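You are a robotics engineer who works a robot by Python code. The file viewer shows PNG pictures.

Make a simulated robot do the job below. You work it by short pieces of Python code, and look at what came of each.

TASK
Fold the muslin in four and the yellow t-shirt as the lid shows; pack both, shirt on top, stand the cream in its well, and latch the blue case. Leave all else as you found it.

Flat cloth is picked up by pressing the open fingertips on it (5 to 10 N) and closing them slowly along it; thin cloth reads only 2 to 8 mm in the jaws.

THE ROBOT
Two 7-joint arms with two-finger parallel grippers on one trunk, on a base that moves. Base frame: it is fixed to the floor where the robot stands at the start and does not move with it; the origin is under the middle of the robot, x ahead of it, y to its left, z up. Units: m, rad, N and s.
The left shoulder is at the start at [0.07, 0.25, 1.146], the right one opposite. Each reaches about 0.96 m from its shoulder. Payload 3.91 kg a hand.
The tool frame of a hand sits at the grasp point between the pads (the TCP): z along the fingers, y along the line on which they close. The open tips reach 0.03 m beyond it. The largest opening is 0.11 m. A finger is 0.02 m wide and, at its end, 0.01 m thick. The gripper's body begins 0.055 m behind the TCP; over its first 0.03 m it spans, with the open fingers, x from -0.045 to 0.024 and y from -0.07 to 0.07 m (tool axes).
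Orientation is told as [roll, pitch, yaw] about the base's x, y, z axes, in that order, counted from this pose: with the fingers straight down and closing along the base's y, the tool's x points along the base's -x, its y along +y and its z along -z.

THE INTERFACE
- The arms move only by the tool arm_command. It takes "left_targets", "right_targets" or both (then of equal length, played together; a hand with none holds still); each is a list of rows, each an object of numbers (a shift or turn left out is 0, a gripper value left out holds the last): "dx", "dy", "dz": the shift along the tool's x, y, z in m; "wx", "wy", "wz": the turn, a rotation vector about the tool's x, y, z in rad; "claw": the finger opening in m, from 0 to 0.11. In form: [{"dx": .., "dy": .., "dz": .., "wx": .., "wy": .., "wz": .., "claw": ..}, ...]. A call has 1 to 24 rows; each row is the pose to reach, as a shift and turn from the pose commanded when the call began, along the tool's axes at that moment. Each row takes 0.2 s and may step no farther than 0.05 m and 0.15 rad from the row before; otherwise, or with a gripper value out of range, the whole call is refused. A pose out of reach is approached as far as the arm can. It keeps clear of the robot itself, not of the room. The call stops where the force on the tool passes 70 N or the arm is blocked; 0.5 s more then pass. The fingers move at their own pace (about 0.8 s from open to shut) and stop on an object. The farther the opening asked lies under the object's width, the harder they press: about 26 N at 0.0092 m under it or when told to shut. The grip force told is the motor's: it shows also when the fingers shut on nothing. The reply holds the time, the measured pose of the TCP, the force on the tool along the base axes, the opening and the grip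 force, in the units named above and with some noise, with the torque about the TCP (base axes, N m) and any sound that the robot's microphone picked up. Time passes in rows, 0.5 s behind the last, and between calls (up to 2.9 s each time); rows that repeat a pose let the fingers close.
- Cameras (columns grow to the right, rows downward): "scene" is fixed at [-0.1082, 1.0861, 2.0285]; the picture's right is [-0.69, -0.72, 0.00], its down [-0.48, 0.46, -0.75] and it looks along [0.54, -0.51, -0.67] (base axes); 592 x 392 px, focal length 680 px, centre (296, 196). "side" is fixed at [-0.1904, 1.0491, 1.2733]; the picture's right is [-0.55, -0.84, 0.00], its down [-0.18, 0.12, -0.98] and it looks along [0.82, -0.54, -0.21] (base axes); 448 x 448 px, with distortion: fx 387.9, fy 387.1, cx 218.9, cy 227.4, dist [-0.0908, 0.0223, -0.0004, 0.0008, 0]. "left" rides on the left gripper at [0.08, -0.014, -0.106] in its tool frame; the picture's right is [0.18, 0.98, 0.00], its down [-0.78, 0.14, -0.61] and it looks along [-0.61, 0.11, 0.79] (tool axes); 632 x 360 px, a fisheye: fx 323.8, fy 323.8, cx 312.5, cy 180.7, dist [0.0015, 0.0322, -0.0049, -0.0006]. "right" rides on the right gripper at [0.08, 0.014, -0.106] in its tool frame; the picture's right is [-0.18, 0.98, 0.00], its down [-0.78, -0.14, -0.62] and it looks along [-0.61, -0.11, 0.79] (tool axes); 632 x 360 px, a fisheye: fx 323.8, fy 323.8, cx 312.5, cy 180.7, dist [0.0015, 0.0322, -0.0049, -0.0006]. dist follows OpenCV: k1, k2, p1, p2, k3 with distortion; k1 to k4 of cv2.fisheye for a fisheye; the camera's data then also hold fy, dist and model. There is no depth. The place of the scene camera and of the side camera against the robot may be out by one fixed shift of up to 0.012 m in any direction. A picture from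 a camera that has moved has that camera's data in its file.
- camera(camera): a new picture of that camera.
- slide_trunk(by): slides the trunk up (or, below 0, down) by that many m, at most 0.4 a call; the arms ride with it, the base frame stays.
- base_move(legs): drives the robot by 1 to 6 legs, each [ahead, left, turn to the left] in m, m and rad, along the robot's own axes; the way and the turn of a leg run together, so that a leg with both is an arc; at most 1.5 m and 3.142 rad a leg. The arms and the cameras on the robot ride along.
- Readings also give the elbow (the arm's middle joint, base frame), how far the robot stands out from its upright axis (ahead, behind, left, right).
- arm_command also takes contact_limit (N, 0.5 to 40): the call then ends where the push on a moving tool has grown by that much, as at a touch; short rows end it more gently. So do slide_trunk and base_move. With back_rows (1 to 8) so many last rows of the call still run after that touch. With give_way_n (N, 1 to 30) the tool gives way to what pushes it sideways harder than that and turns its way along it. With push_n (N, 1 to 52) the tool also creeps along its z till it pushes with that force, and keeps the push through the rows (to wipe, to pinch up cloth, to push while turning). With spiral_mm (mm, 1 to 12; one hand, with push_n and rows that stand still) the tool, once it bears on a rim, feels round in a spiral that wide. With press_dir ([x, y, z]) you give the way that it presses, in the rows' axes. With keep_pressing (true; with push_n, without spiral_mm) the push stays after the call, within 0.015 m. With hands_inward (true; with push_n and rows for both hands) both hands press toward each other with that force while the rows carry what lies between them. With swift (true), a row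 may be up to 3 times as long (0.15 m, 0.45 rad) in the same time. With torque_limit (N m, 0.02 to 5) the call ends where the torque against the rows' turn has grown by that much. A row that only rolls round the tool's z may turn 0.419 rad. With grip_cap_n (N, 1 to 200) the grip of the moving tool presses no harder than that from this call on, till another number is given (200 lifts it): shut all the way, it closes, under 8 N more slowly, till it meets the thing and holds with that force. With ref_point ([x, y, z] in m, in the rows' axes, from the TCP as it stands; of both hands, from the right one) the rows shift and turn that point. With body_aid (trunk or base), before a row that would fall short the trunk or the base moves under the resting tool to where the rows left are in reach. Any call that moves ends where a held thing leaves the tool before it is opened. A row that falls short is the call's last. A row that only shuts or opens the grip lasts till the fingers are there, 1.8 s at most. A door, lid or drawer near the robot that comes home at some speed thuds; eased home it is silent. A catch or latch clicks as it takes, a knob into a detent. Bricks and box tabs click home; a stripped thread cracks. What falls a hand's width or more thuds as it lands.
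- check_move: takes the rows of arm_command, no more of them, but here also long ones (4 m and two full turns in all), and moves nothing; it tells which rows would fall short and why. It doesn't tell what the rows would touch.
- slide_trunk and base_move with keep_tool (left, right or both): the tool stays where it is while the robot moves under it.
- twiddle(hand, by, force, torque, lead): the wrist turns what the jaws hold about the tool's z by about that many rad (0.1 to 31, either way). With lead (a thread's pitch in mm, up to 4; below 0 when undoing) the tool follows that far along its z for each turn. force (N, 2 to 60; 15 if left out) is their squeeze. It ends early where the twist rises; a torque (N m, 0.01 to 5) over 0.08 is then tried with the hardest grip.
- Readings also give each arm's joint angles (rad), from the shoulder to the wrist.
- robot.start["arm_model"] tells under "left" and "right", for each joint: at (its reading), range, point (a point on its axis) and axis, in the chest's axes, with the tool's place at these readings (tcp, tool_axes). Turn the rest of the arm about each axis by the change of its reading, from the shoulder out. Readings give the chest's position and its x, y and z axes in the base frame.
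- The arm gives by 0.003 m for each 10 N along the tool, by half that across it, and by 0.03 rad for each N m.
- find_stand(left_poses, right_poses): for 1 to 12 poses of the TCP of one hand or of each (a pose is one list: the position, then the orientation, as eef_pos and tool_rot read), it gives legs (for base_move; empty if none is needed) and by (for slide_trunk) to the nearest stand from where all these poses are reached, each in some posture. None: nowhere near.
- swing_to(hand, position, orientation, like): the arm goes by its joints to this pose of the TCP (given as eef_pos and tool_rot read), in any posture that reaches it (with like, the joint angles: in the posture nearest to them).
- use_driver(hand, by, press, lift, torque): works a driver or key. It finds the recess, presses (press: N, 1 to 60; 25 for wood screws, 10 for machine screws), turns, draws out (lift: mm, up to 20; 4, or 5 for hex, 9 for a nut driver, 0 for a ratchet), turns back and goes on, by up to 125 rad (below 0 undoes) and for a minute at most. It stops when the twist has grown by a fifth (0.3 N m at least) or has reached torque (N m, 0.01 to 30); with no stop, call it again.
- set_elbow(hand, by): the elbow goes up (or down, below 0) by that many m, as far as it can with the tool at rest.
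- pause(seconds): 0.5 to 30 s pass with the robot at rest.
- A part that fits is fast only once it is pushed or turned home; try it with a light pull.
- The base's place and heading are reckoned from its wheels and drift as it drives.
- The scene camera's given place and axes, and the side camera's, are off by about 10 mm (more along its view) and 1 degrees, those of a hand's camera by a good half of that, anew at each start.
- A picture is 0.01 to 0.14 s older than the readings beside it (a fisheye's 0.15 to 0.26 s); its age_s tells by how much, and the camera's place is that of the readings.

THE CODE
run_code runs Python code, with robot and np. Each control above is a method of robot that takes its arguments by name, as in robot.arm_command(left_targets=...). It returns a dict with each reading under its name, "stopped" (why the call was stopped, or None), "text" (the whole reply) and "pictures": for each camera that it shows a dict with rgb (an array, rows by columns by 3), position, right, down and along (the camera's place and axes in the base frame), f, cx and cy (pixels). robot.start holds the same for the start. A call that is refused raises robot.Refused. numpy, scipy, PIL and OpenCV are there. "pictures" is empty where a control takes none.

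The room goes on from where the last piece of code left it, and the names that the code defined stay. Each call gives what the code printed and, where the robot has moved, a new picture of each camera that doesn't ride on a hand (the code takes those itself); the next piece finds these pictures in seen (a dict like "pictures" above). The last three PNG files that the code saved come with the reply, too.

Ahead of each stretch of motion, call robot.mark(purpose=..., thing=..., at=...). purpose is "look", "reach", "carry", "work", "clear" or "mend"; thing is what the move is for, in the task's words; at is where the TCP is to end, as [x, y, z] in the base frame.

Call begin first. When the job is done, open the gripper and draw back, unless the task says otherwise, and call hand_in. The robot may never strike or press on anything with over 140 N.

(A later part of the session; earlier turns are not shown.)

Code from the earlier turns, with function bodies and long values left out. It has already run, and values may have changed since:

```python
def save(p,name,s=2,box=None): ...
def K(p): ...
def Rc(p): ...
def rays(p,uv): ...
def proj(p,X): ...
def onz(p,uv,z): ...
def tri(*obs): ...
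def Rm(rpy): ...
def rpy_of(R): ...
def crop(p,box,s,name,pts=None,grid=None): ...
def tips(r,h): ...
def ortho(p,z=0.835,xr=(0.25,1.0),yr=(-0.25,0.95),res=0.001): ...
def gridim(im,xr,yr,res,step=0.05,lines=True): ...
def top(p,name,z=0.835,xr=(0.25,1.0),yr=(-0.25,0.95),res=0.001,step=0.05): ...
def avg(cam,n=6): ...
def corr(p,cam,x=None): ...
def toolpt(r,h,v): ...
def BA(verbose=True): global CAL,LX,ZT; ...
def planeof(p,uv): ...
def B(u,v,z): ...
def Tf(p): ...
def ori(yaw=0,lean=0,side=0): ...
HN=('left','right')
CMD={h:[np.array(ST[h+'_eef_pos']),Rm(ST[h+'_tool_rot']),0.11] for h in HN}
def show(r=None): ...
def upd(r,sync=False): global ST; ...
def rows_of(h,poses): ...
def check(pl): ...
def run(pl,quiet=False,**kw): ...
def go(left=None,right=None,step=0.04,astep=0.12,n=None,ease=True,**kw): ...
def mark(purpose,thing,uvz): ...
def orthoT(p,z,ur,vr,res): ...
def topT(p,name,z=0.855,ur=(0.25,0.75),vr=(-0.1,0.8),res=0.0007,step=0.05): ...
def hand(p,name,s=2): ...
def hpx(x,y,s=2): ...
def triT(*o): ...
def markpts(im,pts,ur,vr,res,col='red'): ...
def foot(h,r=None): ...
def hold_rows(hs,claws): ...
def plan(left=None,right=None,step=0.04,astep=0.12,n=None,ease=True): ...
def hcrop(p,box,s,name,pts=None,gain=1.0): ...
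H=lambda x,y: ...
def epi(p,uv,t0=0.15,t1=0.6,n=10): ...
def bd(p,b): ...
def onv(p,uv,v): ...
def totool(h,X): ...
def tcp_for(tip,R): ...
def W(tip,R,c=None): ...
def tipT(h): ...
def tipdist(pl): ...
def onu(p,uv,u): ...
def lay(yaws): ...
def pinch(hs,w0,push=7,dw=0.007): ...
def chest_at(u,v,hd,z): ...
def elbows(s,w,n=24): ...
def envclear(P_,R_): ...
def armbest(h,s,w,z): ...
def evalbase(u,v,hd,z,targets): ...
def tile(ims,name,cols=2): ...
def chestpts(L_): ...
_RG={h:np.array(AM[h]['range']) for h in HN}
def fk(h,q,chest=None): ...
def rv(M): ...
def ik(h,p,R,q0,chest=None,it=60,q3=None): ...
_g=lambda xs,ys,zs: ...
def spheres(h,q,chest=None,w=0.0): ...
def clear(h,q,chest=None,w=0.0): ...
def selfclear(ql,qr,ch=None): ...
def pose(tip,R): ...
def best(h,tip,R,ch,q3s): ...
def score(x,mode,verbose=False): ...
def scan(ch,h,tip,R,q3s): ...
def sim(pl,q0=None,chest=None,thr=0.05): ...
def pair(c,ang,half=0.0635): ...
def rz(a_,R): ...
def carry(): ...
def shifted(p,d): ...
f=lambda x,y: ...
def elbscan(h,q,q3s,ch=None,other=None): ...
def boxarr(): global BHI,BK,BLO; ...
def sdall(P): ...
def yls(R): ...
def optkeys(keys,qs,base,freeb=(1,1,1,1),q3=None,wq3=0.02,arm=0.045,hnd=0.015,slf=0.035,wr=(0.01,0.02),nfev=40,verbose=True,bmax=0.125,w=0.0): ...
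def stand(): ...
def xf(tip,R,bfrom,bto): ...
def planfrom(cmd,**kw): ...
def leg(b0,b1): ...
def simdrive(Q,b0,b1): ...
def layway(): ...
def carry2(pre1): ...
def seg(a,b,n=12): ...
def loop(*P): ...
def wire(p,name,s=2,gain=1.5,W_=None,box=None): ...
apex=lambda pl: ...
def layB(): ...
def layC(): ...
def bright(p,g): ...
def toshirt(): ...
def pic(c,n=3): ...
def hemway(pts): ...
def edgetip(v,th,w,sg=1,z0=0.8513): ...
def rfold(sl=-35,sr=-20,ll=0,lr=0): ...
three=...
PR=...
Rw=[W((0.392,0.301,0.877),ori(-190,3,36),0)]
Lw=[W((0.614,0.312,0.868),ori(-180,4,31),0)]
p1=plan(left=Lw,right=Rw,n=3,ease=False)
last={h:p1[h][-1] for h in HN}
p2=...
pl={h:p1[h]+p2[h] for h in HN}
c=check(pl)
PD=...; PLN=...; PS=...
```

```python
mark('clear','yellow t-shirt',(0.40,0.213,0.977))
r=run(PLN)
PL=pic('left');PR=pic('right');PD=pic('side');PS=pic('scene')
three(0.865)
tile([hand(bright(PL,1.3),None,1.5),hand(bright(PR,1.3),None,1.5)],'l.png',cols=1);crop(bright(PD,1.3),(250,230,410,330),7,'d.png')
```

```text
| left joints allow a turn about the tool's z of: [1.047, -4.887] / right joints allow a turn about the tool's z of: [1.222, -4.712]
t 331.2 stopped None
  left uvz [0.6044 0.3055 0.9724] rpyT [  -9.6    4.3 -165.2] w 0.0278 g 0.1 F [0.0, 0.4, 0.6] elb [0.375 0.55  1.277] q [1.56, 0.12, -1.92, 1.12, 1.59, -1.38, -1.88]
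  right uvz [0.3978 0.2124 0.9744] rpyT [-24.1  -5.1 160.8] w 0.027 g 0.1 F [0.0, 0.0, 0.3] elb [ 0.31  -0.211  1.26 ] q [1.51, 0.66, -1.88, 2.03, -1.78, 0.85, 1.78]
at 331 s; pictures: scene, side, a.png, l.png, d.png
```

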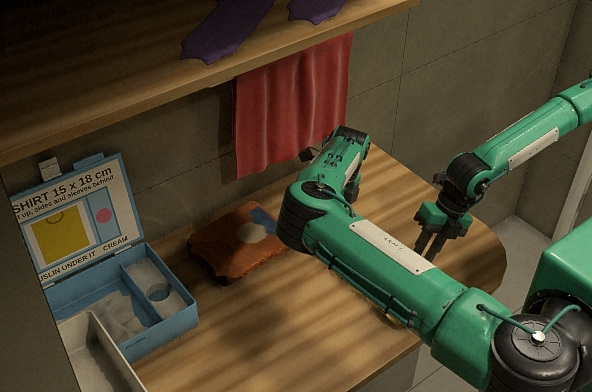

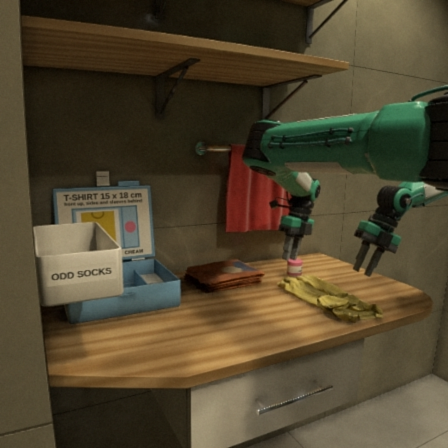

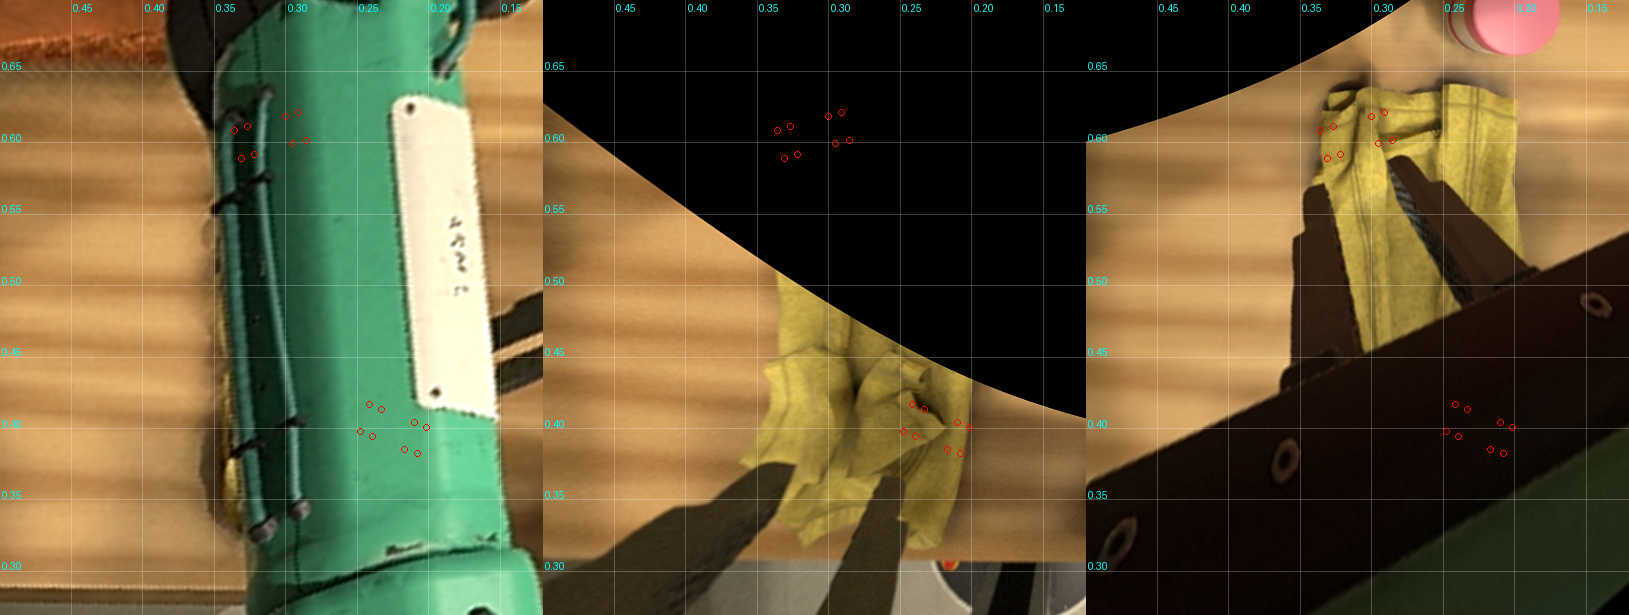

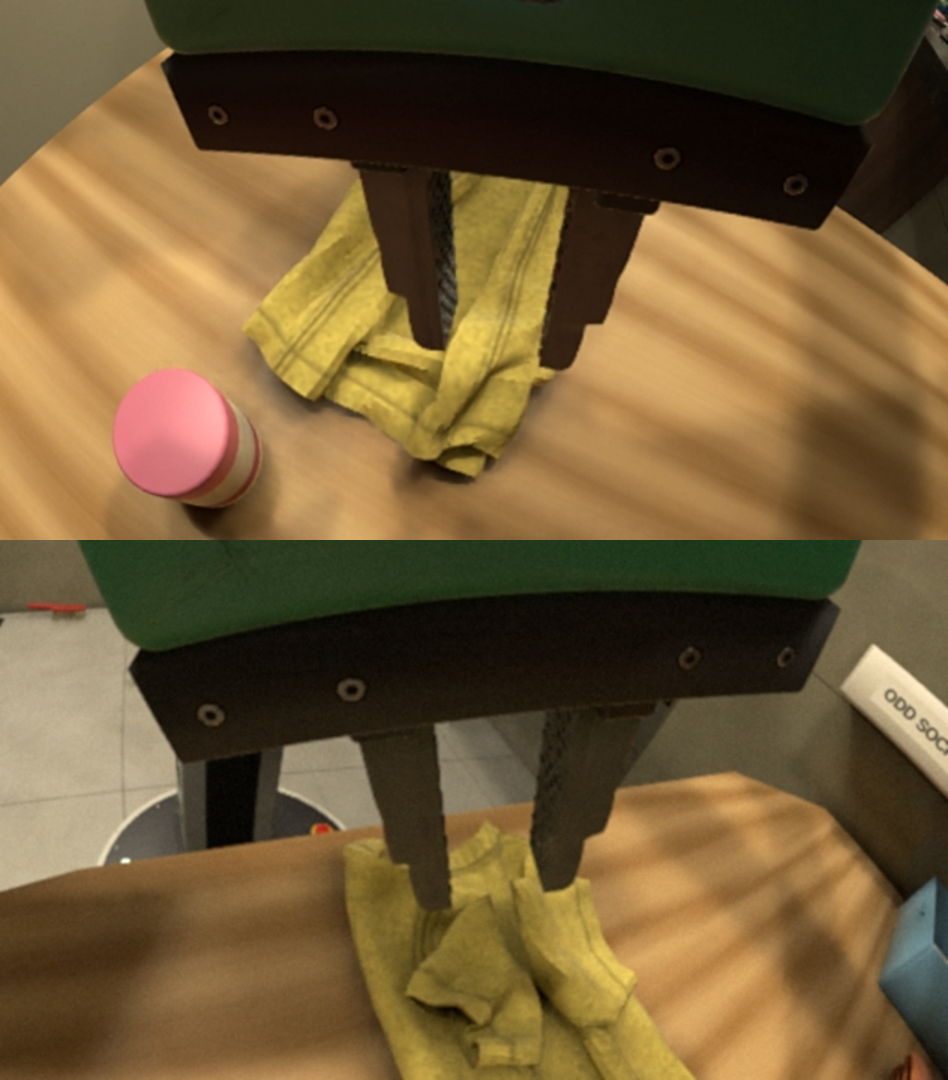

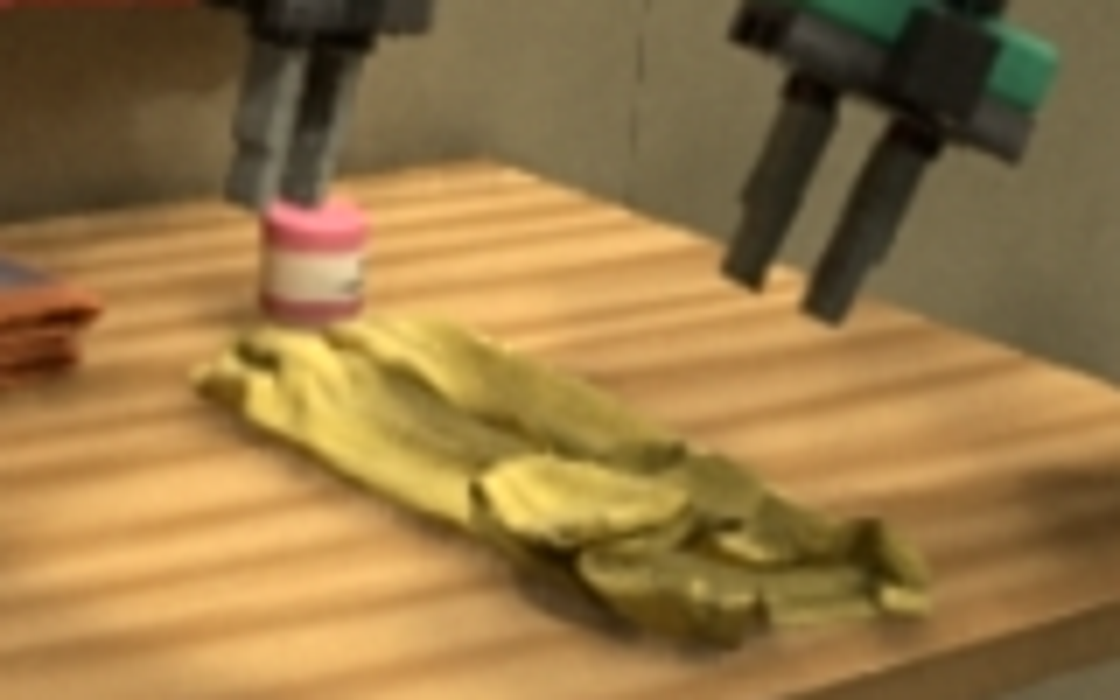

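```python
SFOLD=(PL,PR,PS,PD)
H=lambda x,y:(631-x,359-y)
try:
    for a,b in(((423,297),(327,307.9)),((393,227),(327,307.9)),((423,297),(318.6,298.6))):
        print(triT((PR,H(*a)),(PD,b)))
except Exception as e: print(e)
def hemfold(sl=-10,sr=10,le=40,yl=-90,yr=-270,ue=0.37):
    out=[]
    for v,y,s in((0.316,yl,sl),(0.228,yr,sr)):
        out.append([W((0.622,v,0.856),ori(y,-5,s),0),W((0.616,v,0.89),ori(y,-3,s),0),W((0.575,v,0.948),ori(y,le*.2,s),0),W((0.50,v,0.972),ori(y,le*.5,s),0),W((0.425,v,0.948),ori(y,le*.8,s),0),W((ue,v,0.895),ori(y,le,s),0)])
    return out
for sl,sr,le,yl,yr in((-10,10,40,-90,-270),(-14,14,40,-90,-270),(-12,12,30,-90,-262),(-12,12,50,-90,-262)):
    Lw=[W((0.605,0.325,0.95),ori(-125,0,-4),0.034),W((0.62,0.316,0.92),ori(yl,-3,sl),0.034)]
    Rw=[W((0.52,0.205,0.955),ori(-235,2,18),0.034),W((0.615,0.228,0.92),ori(yr,-1,sr),0.034)]
    pl=plan(left=Lw,right=Rw);print(sl,sr,le,yl,yr,len(pl['left']));Q=sim(pl)
    a,b=hemfold(sl,sr,le,yl,yr);p2=planfrom({h:pl[h][-1] for h in HN},left=a,right=b);sim(p2,Q)
```

```text
(array([0.4347, 0.3242, 0.8628]), [0.0182, 0.0182])
(array([0.3829, 0.3517, 0.8751]), [0.0014, 0.0014])
(array([0.447 , 0.3271, 0.8749]), [0.002, 0.002])
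-10 10 40 -90 -270 13
left elbow [0.37 0.59 1.24] q [ 1.46  0.24 -1.8   1.04  1.78 -1.21 -0.83] err 0.0002 lim {} {}
right elbow [ 0.37 -0.06  1.25] q [ 1.48  0.25 -1.84  1.1  -1.38  1.15  2.38] err 0.0 lim {} {}
  self (0.03, 'body', 'body')
left elbow [0.34 0.67 1.22] q [ 1.42  0.43 -2.18  2.23  0.28 -1.36  0.63] err 0.0002 lim {} {'orange': (0.014, 'finger')}
right elbow [ 0.2  -0.18  1.01] q [ 0.67  0.55 -1.4   2.23 -2.84  1.52  2.98] err 0.083 lim {5: 0.02, 7: 0.02} {}
  self (0.025, 'body', 'body')
-14 14 40 -90 -270 13
left elbow [0.36 0.61 1.23] q [ 1.44  0.27 -1.77  1.05  1.81 -1.17 -0.87] err 0.0002 lim {} {}
right elbow [ 0.37 -0.08  1.24] q [ 1.47  0.29 -1.82  1.12 -1.35  1.11  2.35] err 0.0 lim {} {}
  self (0.042, 'body', 'body')
left elbow [0.33 0.69 1.2 ] q [ 1.36  0.5  -2.13  2.24  0.2  -1.3   0.59] err 0.0002 lim {} {'orange': (0.013, 'finger')}
right elbow [ 0.19 -0.19  1.01] q [ 0.62  0.58 -1.35  2.24 -2.84  1.44  2.98] err 0.0823 lim {5: 0.02, 7: 0.02} {}
  self (0.035, 'body', 'body')
-12 12 30 -90 -262 13
left elbow [0.37 0.6  1.24] q [ 1.45  0.26 -1.79  1.04  1.79 -1.19 -0.85] err 0.0002 lim {} {}
right elbow [ 0.37 -0.07  1.24] q [ 1.47  0.27 -1.83  1.11 -1.37  1.13  2.23] err 0.0 lim {} {}
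  self (0.034, 'body', 'body')
left elbow [0.33 0.69 1.23] q [ 1.44  0.49 -2.11  2.21  0.48 -1.18  0.5 ] err 0.0001 lim {} {'orange': (0.014, 'finger')}
right elbow [ 0.24 -0.18  1.05] q [ 0.82  0.57 -1.45  2.2  -2.77  1.46  2.98] err 0.0003 lim {5: 0.09, 7: 0.02} {}
  self (0.033, 'body', 'body')
-12 12 50 -90 -262 13
left elbow [0.37 0.6  1.24] q [ 1.45  0.26 -1.79  1.04  1.79 -1.19 -0.85] err 0.0002 lim {} {}
right elbow [ 0.37 -0.07  1.24] q [ 1.47  0.27 -1.83  1.11 -1.37  1.13  2.23] err 0.0 lim {} {}
  self (0.034, 'body', 'body')
left elbow [0.33 0.67 1.19] q [ 1.33  0.42 -2.21  2.23  0.02 -1.48  0.68] err 0.0002 lim {} {'orange': (0.014, 'finger')}
right elbow [ 0.22 -0.19  1.04] q [ 0.77  0.59 -1.62  2.28 -2.84  1.49  2.98] err 0.1601 lim {5: 0.02, 7: 0.02} {}
  self (0.029, 'body', 'body')
at 331 s; pictures: none, as the robot has not moved
```

```python
b0=stand();print(b0,_RG['right'].round(2).tolist())
def tryhem(b,q0,sl=-12,sr=12,le=35,yl=-90,yr=-266):
    ch=chest_at(*b);a,bb=hemfold(sl,sr,le,yl,yr)
    cmd={'left':(B(*a[0][0]),a[0][1],0),'right':(B(*bb[0][0]),bb[0][1],0)}
    Q={}
    for h in HN: Q[h],e=ik(h,cmd[h][0],cmd[h][1],q0[h],ch,q3=q0[h][2]);print('  start',h,Q[h].round(2),round(e,4))
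    p2=planfrom(cmd,left=a[1:],right=bb[1:]);return sim(p2,Q,ch)
qL=np.array([1.45,0.26,-1.79,1.04,1.79,-1.19,-0.85]);qR=np.array([1.47,0.27,-1.83,1.11,-1.37,1.13,2.23]);qR2=qR+[0,0,0,0,np.pi,-2*1.13,-np.pi]
for b in (b0,b0+[-0.06,0,0,0],b0+[-0.06,0,0,-0.1],b0+[0,0,0,-0.12]):
    print(b.round(3));tryhem(b,{'left':qL,'right':qR})
print('flip');tryhem(b0,{'left':qL,'right':qR2},le=42,yr=-270)
```

```text
[-0.0853  0.2635  0.4597  1.2866] [[-1.15, 2.97], [-0.4, 2.57], [-2.57, 2.57], [0.03, 2.51], [-2.86, 2.86], [-2.01, 2.01], [-3.0, 3.0]]
[-0.085  0.264  0.46   1.287]
  start left [ 1.34  0.19 -1.79  0.88  1.8  -1.17 -0.95] 0.0001
  start right [ 1.36  0.18 -1.83  0.88 -1.31  1.15  2.14] 0.0002
left elbow [0.33 0.69 1.22] q [ 1.41  0.48 -2.13  2.23  0.36 -1.26  0.56] err 0.0002 lim {} {'orange': (0.029, 'finger')}
right elbow [ 0.22 -0.18  1.03] q [ 0.71  0.56 -1.4   2.22 -2.84  1.48  2.98] err 0.0306 lim {5: 0.02, 7: 0.02} {}
  self (0.032, 'body', 'body')
[-0.145  0.264  0.46   1.287]
  start left [ 1.3  -0.1  -1.79  0.23  1.93 -1.29 -1.31] 0.0001
  start right [ 1.3  -0.1  -1.83  0.24 -1.17  1.28  1.79] 0.0002
left elbow [0.28 0.68 1.26] q [ 1.52  0.45 -2.18  2.09  0.44 -1.08  0.54] err 0.0002 lim {} {'orange': (0.029, 'finger')}
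right elbow [ 0.18 -0.18  1.05] q [ 0.82  0.56 -1.4   2.08 -2.82  1.37  2.98] err 0.0007 lim {5: 0.05, 7: 0.02} {}
  self (0.032, 'body', 'body')
[-0.145  0.264  0.46   1.187]
  start left [ 1.47  0.07 -1.79  0.6   1.94 -1.34 -1.1 ] 0.0001
  start right [ 1.48  0.06 -1.83  0.6  -1.17  1.32  1.99] 0.0002
left elbow [0.27 0.69 1.23] q [ 1.73  0.49 -2.1   2.22  0.68 -1.11  0.48] err 0.0002 lim {} {'orange': (0.029, 'finger')}
right elbow [ 0.22 -0.18  0.99] q [ 0.97  0.55 -1.31  2.21 -2.62  1.55  2.98] err 0.0009 lim {7: 0.02} {}
  self (0.032, 'body', 'body')
[-0.085  0.264  0.46   1.167]
  start left [ 1.53  0.26 -1.79  1.05  1.87 -1.28 -0.85] 0.0
  start right [ 1.55  0.25 -1.83  1.05 -1.23  1.25  2.24] 0.0
left elbow [0.34 0.69 1.21] q [ 1.72  0.49 -2.06  2.38  0.67 -1.27  0.56] err 0.0001 lim {} {'orange': (0.029, 'finger')}
right elbow [ 0.26 -0.16  0.94] q [ 0.86  0.5  -1.23  2.37 -2.69  1.75  2.98] err 0.0085 lim {7: 0.02} {}
  self (0.032, 'body', 'body')
flip
  start left [ 1.34  0.19 -1.79  0.88  1.8  -1.17 -0.95] 0.0001
  start right [ 1.36  0.18 -1.83  0.88  1.83 -1.15 -0.93] 0.0002
left elbow [0.33 0.68 1.2 ] q [ 1.36  0.46 -2.16  2.24  0.19 -1.36  0.61] err 0.0002 lim {} {'orange': (0.028, 'finger')}
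right elbow [ 0.35 -0.12  1.22] q [ 1.42  0.38 -2.21  2.23  0.23 -1.38  0.7 ] err 0.0002 lim {} {}
  self (0.028, 'body', 'body')
at 331 s; pictures: none, as the robot has not moved
```

```python
bc=np.array([0.10,0.255,31,1.28]);chc=chest_at(*bc)
keysL=[((0.635,0.83,1.095),ori(-90,22,15)),((0.81,0.885,1.06),ori(-90,36,15)),((0.74,0.885,0.98),ori(-90,22,17)),((0.655,0.886,0.895),ori(-87,2,20))]
keysR=[((0.635,0.725,1.076),ori(-238,19,24)),((0.81,0.795,1.06),ori(-248,36,28)),((0.74,0.795,0.98),ori(-250,22,30)),((0.66,0.795,0.895),ori(-255,5,32))]
def keysim(h,keys,q,ch,q3=None):
    out=[]
    for tip,R in keys:
        q,e=ik(h,B(*W(tip,R)[0]),R,q,ch,150,q3=q3);c=clear(h,q,ch);m=sorted((round(v[0],3),k,v[1]) for k,v in c.items())[:3]
        print(h,tip,round(e,4),q.round(2),Tf(fk(h,q,ch)[2][3]).round(2),m);out.append(q)
    return out
ql=keysim('left',keysL,qL,chc)
for nm,q in(('now',qR),('flip',qR2)):
    print(nm)
    for q3 in(-1.35,):
        qr=keysim('right',keysR,q,chc,q3)
        print([selfclear(a,b,chc) for a,b in zip(ql,qr)])
```

```text
left (0.635, 0.83, 1.095) 0.0 [ 1.81  0.62 -1.92  1.5   1.39 -1.11 -1.16] [0.2  0.86 1.36] [(0.05, 'bin', 'finger'), (0.073, 'wall', 'elbow'), (0.142, 'shelf', 'fore')]
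left (0.81, 0.885, 1.06) 0.0001 [ 1.57  0.27 -1.79  0.73  1.48 -0.79 -1.54] [0.32 0.78 1.28] [(0.046, 'lid3', 'body'), (0.047, 'lid2', 'finger'), (0.048, 'wall', 'cam')]
left (0.74, 0.885, 0.98) 0.0 [ 1.55  0.33 -1.9   0.87  1.43 -0.94 -1.44] [0.3  0.79 1.27] [(0.042, 'bin', 'body'), (0.055, 'wall', 'cam'), (0.078, 'lid1', 'body')]
left (0.655, 0.886, 0.895) 0.0 [ 1.48  0.31 -2.    0.87  1.43 -1.16 -1.37] [0.3  0.79 1.24] [(0.009, 'bin', 'body'), (0.021, 'cfront', 'finger'), (0.054, 'cleft', 'finger')]
now
right (0.635, 0.725, 1.076) 0.0 [ 1.38  0.05 -1.35  1.34 -2.21  1.39  2.8 ] [0.62 0.28 1.21] [(0.098, 'towel', 'elbow'), (0.143, 'strut', 'wrist'), (0.149, 'bin', 'body')]
right (0.81, 0.795, 1.06) 0.0 [ 1.39 -0.16 -1.35  0.63 -2.42  0.97  2.67] [0.57 0.35 1.22] [(0.044, 'lid2', 'finger'), (0.044, 'lid3', 'body'), (0.05, 'lid4', 'body')]
right (0.74, 0.795, 0.98) 0.0 [ 1.29 -0.12 -1.35  0.75 -2.27  0.96  2.72] [0.58 0.33 1.18] [(0.075, 'lid1', 'body'), (0.075, 'lid2', 'body'), (0.086, 'lid3', 'body')]
right (0.66, 0.795, 0.895) 0.0 [ 1.17 -0.12 -1.35  0.76 -2.03  0.9   2.71] [0.56 0.32 1.13] [(0.021, 'cfront', 'body'), (0.024, 'cright', 'cam'), (0.041, 'div', 'finger')]
[(0.027, 'body', 'body'), (0.014, 'body', 'body'), (0.016, 'body', 'body'), (0.018, 'body', 'body')]
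flip
right (0.635, 0.725, 1.076) 0.0 [ 1.38  0.05 -1.35  1.34  0.93 -1.39 -0.34] [0.62 0.28 1.21] [(0.097, 'towel', 'elbow'), (0.143, 'strut', 'wrist'), (0.149, 'bin', 'body')]
right (0.81, 0.795, 1.06) 0.0 [ 1.39 -0.16 -1.35  0.63  0.72 -0.97 -0.47] [0.57 0.35 1.22] [(0.044, 'lid2', 'finger'), (0.044, 'lid3', 'body'), (0.05, 'lid4', 'body')]
right (0.74, 0.795, 0.98) 0.0 [ 1.29 -0.12 -1.35  0.75  0.87 -0.96 -0.42] [0.58 0.33 1.18] [(0.075, 'lid1', 'body'), (0.075, 'lid2', 'body'), (0.086, 'lid3', 'body')]
right (0.66, 0.795, 0.895) 0.0 [ 1.17 -0.12 -1.35  0.76  1.11 -0.9  -0.43] [0.56 0.32 1.13] [(0.021, 'cfront', 'body'), (0.024, 'cright', 'cam'), (0.041, 'div', 'finger')]
[(0.027, 'body', 'body'), (0.014, 'body', 'body'), (0.016, 'body', 'body'), (0.018, 'body', 'body')]
at 331 s; pictures: none, as the robot has not moved
```

```python
Lw=[W((0.607,0.322,0.945),ori(-125,0,-4),0.034),W((0.619,0.317,0.908),ori(-90,-4,-12),0.034)]
Rw=[W((0.52,0.205,0.95),ori(-236,2,18),0.034),W((0.615,0.228,0.915),ori(-268,-2,12),0.034)]
pl=plan(left=Lw,right=Rw);Q=sim(pl);c=check(pl)
if 'every row' in c['text']:
    mark('reach','yellow t-shirt',(0.621,0.222,0.886))
    r=run(pl)
    PL=pic('left');PR=pic('right');PD=pic('side');PS=pic('scene')
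    ur=(0.52,0.74);vr=(0.16,0.38);res=0.0003
    ims=[markpts(topT(bright(p,1.4),None,z=0.864,ur=ur,vr=vr,res=res,step=0.02),foot('left')+foot('right'),ur,vr,res) for p in(PL,PR)]
    tile(ims,'a.png')
    tile([hand(bright(PL,1.3),None,1.5),hand(bright(PR,1.3),None,1.5)],'l.png',cols=1)
    ur=(0.27,0.70);vr=(0.12,0.50);topT(bright(PS,1.4),'s.png',z=0.865,ur=ur,vr=vr,res=0.0005)
```

```text
left elbow [0.37 0.6  1.23] q [ 1.43  0.25 -1.79  1.01  1.8  -1.19 -0.87] err 0.0002 lim {} {'orange': (0.046, 'finger')}
right elbow [ 0.37 -0.07  1.24] q [ 1.46  0.26 -1.83  1.08 -1.35  1.14  2.31] err 0.0 lim {} {}
  self (0.037, 'body', 'body')
check: every row is in reach
  | left joints allow a turn about the tool's z of: [2.094, -4.014] / right joints allow a turn about the tool's z of: [0.698, -5.236]
t 334.9 stopped None
  left uvz [0.6222 0.3244 0.9353] rpyT [ -4.2 -11.8 -89.8] w 0.0338 g 0.0 F [-0.3, 0.4, 0.6] elb [0.363 0.6   1.226] q [1.43, 0.25, -1.78, 1.03, 1.79, -1.2, -0.86]
  right uvz [0.6159 0.2207 0.9426] rpyT [  1.2 -12.4  91.6] w 0.033 g 0.1 F [0.3, -0.1, 0.4] elb [ 0.368 -0.074  1.239] q [1.47, 0.28, -1.82, 1.12, -1.37, 1.13, 2.33]
at 335 s; pictures: scene, side, a.png, l.png, s.png
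```

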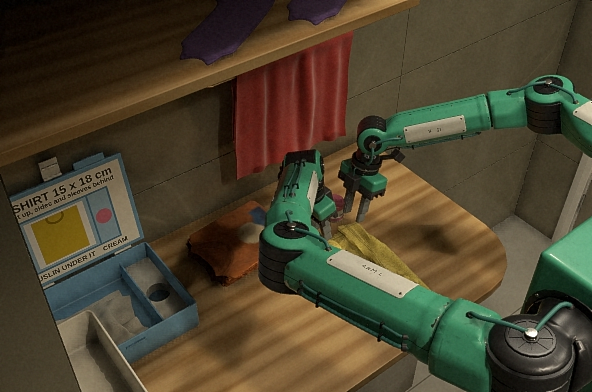

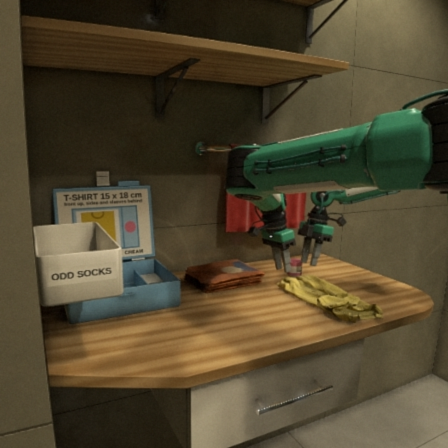

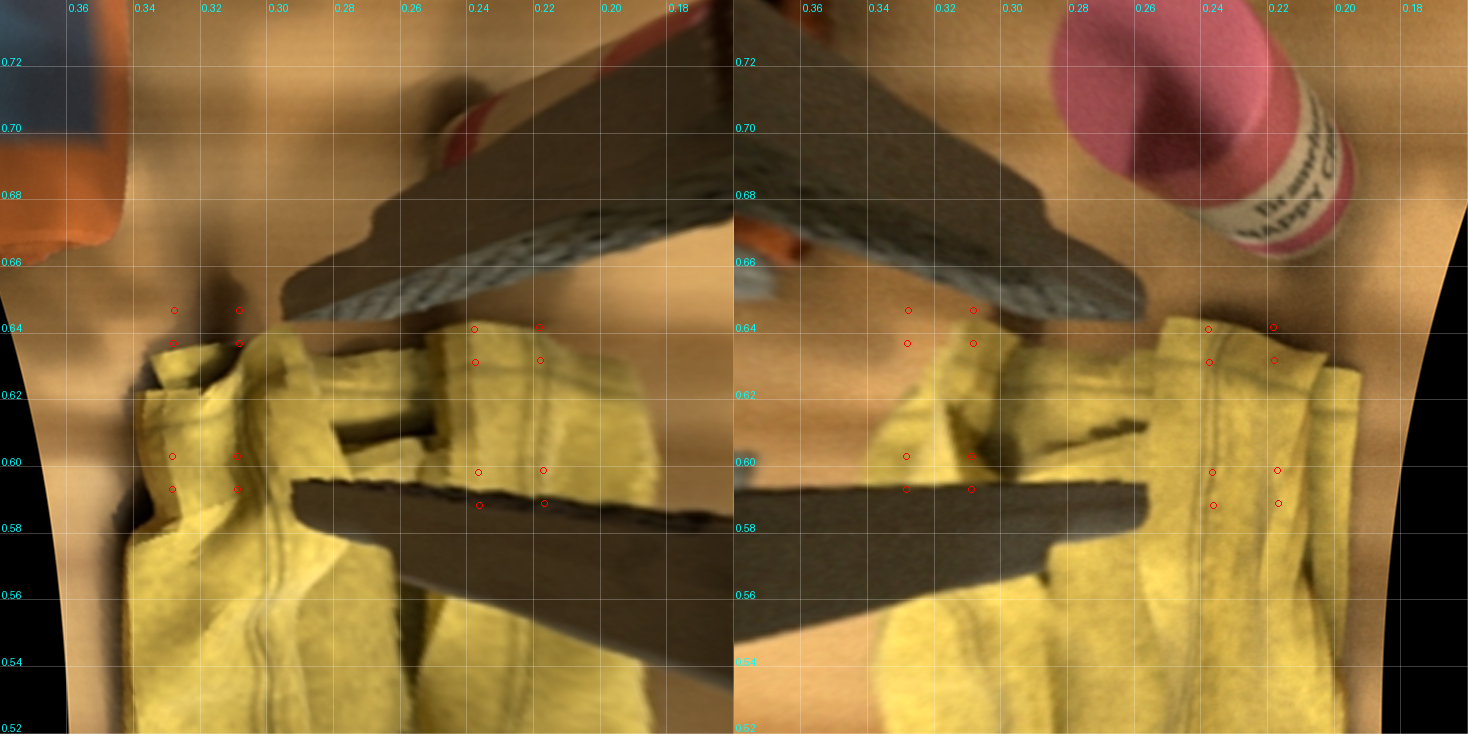

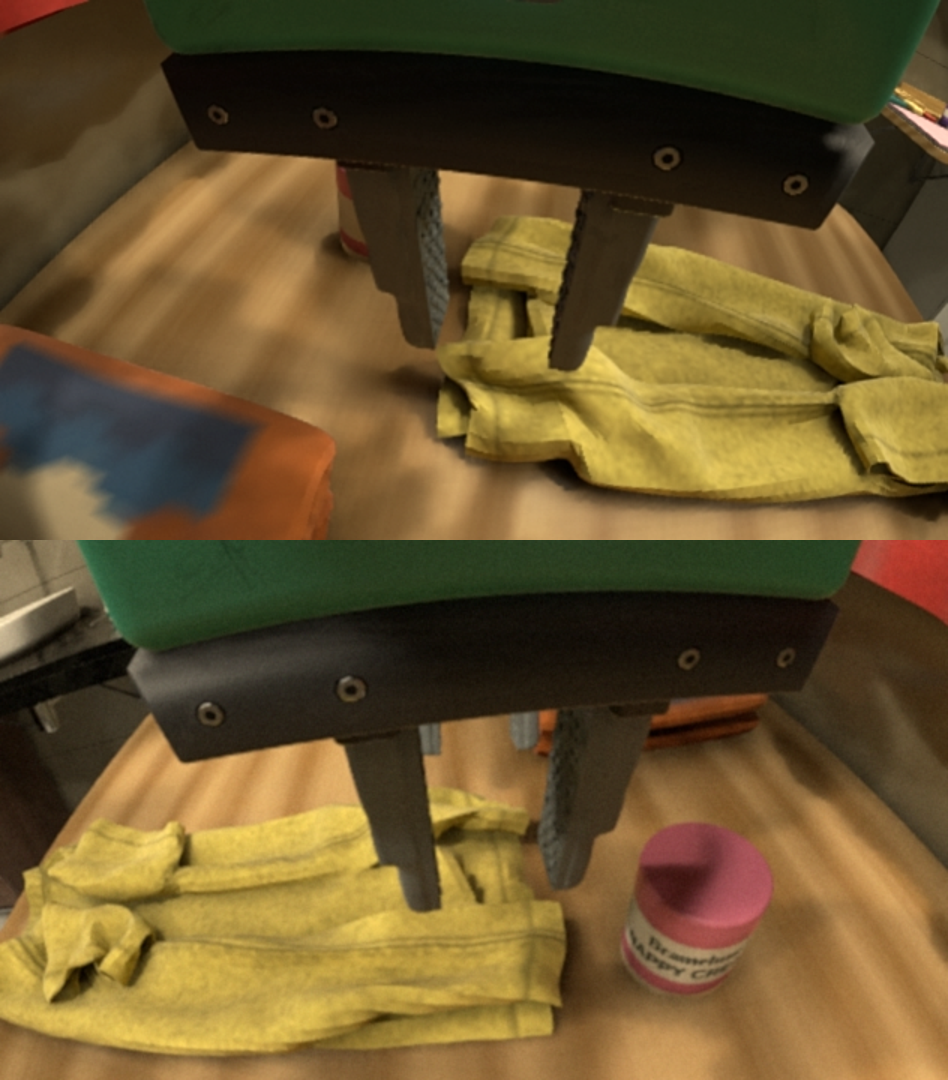

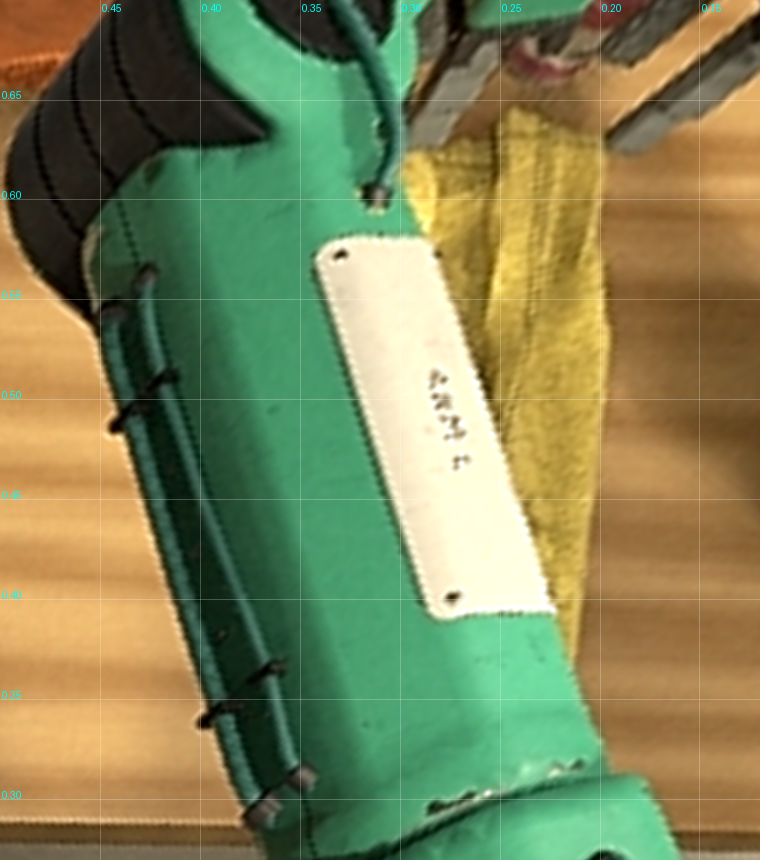

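```python
Lw=[W((0.6215,0.315,0.885),ori(-90,-4,-11),0.034),W((0.622,0.3135,0.864),ori(-90,-4,-11),0.034)]
Rw=[W((0.623,0.226,0.888),ori(-268,-3,11),0.034),W((0.624,0.2255,0.863),ori(-268,-4,11),0.034)]
pl=plan(left=Lw,right=Rw,step=0.013);Q=sim(pl);c=check(pl)
if 'every row' in c['text']:
    r=run(pl)
    PL=pic('left');PR=pic('right')
    a=hcrop(PL,(200,130,460,330),3.3,None,gain=1.6);b=hcrop(PR,(220,130,480,330),3.3,None,gain=1.6)
    tile([a,b],'a.png')
    print(tipT('left'),tipT('right'))
```

```text
left elbow [0.37 0.58 1.2 ] q [ 1.37  0.2  -1.8   0.92  1.77 -1.17 -0.91] err 0.0002 lim {} {'orange': (0.007, 'finger')}
right elbow [ 0.37 -0.04  1.2 ] q [ 1.38  0.19 -1.82  0.92 -1.34  1.15  2.21] err 0.0001 lim {} {}
  self (0.031, 'body', 'body')
check: every row is in reach
  | left joints allow a turn about the tool's z of: [2.094, -4.014] / right joints allow a turn about the tool's z of: [0.873, -5.236]
t 336.3 stopped None
  left uvz [0.625  0.3203 0.8915] rpyT [ -4.1 -10.7 -89.5] w 0.034 g 0.1 F [0.0, 0.1, 1.1] elb [0.364 0.578 1.204] q [1.38, 0.2, -1.81, 0.94, 1.78, -1.16, -0.89]
  right uvz [0.6263 0.2189 0.8904] rpyT [  3.2 -11.5  91.3] w 0.033 g 0.0 F [-0.2, -0.2, 0.5] elb [ 0.368 -0.047  1.206] q [1.38, 0.21, -1.82, 0.95, -1.35, 1.13, 2.23]
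[0.6229 0.3148 0.8621] [0.6244 0.2248 0.861 ]
at 336 s; pictures: scene, side, a.png
```

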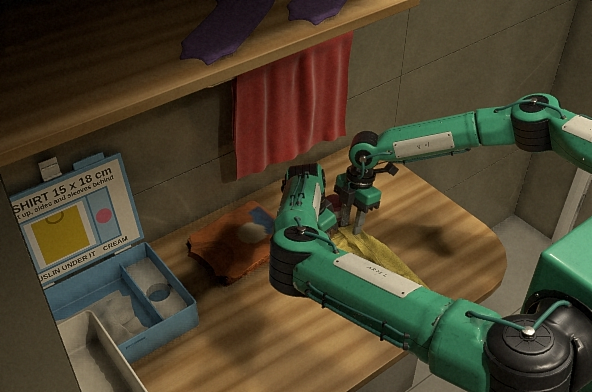

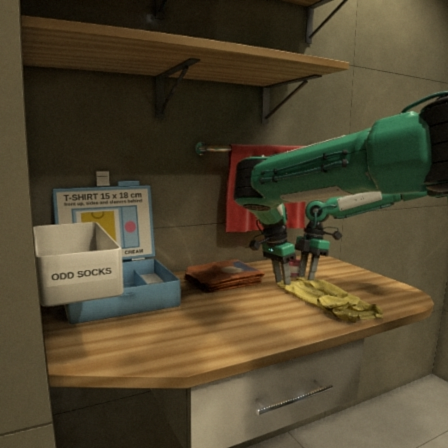

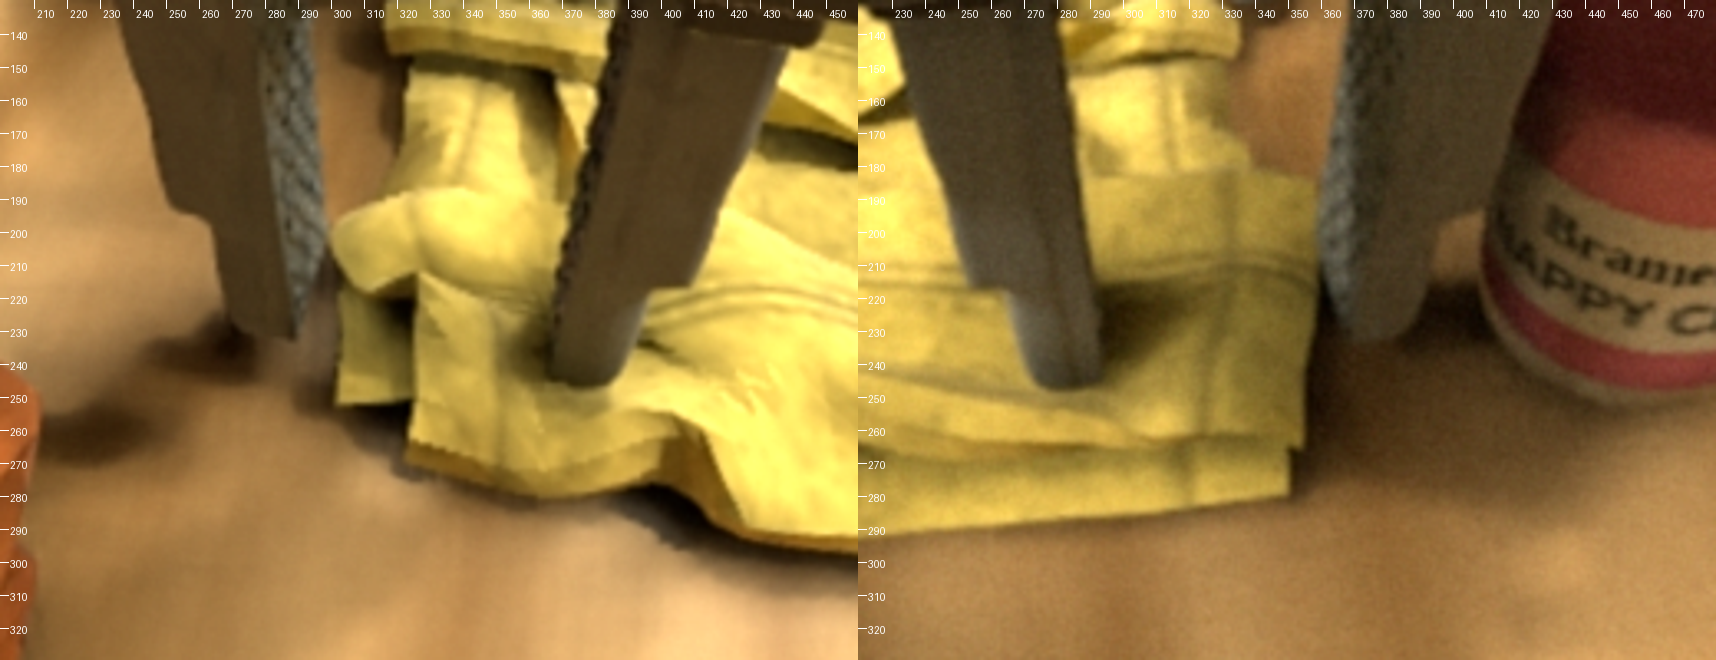

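```python
a=W((0.6215,0.314,0.8595),ori(-90,-4,-11));b=W((0.6235,0.2255,0.857),ori(-268,-4,11))
cl=[0.034,0.034,0.028,0.021,0.014,0,0,0,0]
pl={'left':[(B(*a[0]),a[1],c) for c in cl],'right':[(B(*b[0]),b[1],c) for c in cl]}
r=run(pl,push_n=6)
PL=pic('left');PR=pic('right')
a=hcrop(PL,(200,130,460,330),3.3,None,gain=1.5);b=hcrop(PR,(220,130,480,330),3.3,None,gain=1.5)
tile([a,b],'a.png')
print(tipT('left'),tipT('right'))
```

```text
| left joints allow a turn about the tool's z of: [2.094, -4.014] / right joints allow a turn about the tool's z of: [0.873, -5.061]
t 343.8 stopped None
  left uvz [0.6234 0.321  0.8875] rpyT [ -4.1 -10.8 -89.3] w 0.0064 g 7.3 F [-0.6, 1.1, 6.1] elb [0.363 0.579 1.199] q [1.36, 0.2, -1.8, 0.93, 1.77, -1.16, -0.89]
  right uvz [0.6253 0.22   0.8849] rpyT [  3.3 -11.4  91.7] w 0.0084 g 6.5 F [0.2, -0.8, 6.8] elb [ 0.368 -0.043  1.201] q [1.37, 0.2, -1.82, 0.93, -1.35, 1.13, 2.22]
[0.6213 0.3153 0.8581] [0.6234 0.2258 0.8555]
at 344 s; pictures: scene, side, a.png
```

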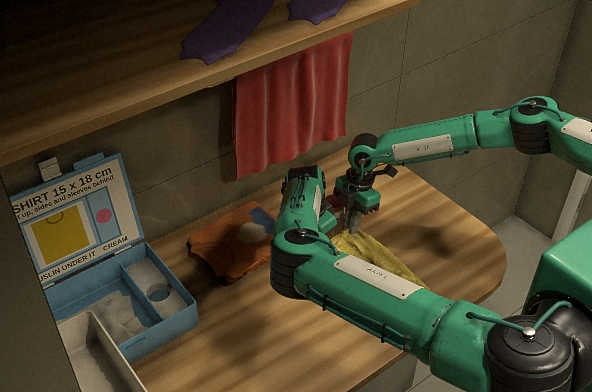

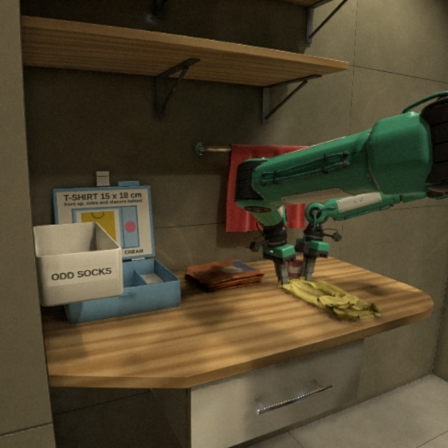

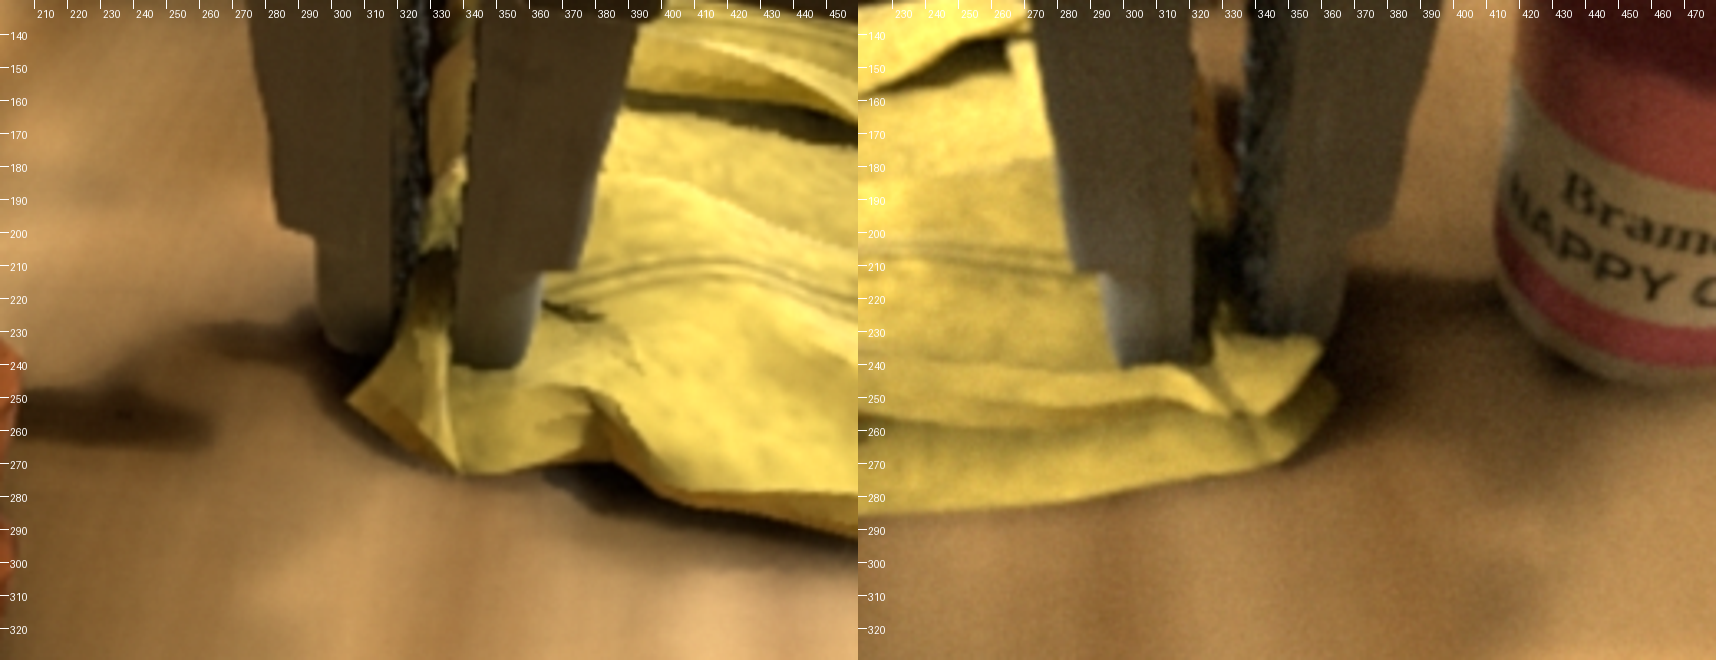

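```python
mark('work','yellow t-shirt',(0.36,0.218,0.92))
Lw=[W((0.617,0.315,0.888),ori(-90,-3,-11),0),W((0.585,0.317,0.940),ori(-90,5,-11),0),W((0.52,0.318,0.965),ori(-91,14,-11),0)]
Rw=[W((0.619,0.226,0.886),ori(-268,-3,11),0),W((0.586,0.226,0.938),ori(-267,5,11),0),W((0.52,0.226,0.964),ori(-264,14,11),0)]
pl=plan(left=Lw,right=Rw,step=0.025)
for h in HN: pl[h]=[(CMD[h][0],CMD[h][1],0)]+pl[h]
Q=sim(pl);c=check(pl)
if 'every row' in c['text']:
    r=run(pl)
    PL=pic('left');PR=pic('right');PD=pic('side');PS=pic('scene')
    three(0.862)
    tile([hand(bright(PL,1.3),None,1.5),hand(bright(PR,1.3),None,1.5)],'l.png',cols=1);crop(bright(PD,1.3),(250,220,410,330),7,'d.png')
```

```text
left elbow [0.34 0.69 1.29] q [ 1.62  0.48 -1.92  1.75  1.35 -0.99 -0.24] err 0.0001 lim {} {'orange': (0.018, 'finger')}
right elbow [ 0.35 -0.14  1.3 ] q [ 1.64  0.46 -1.95  1.74 -1.78  0.97  2.85] err 0.0001 lim {} {}
  self (0.032, 'body', 'body')
check: every row is in reach
  | left joints allow a turn about the tool's z of: [2.793, -3.316] / right joints allow a turn about the tool's z of: [0.175, -5.76]
t 346.0 stopped None
  left uvz [0.5125 0.3238 0.9915] rpyT [ 14.4 -10.8 -92.4] w 0.006 g 6.2 F [-0.1, 0.2, 0.6] elb [0.337 0.688 1.292] q [1.61, 0.49, -1.91, 1.76, 1.34, -1.0, -0.23]
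  right uvz [0.5128 0.2202 0.9895] rpyT [-15.1  -9.1  96.7] w 0.008 g 4.8 F [-0.5, 0.0, 0.3] elb [ 0.348 -0.143  1.299] q [1.63, 0.46, -1.94, 1.76, -1.8, 0.99, 2.87]
at 346 s; pictures: scene, side, a.png, l.png, d.png
```

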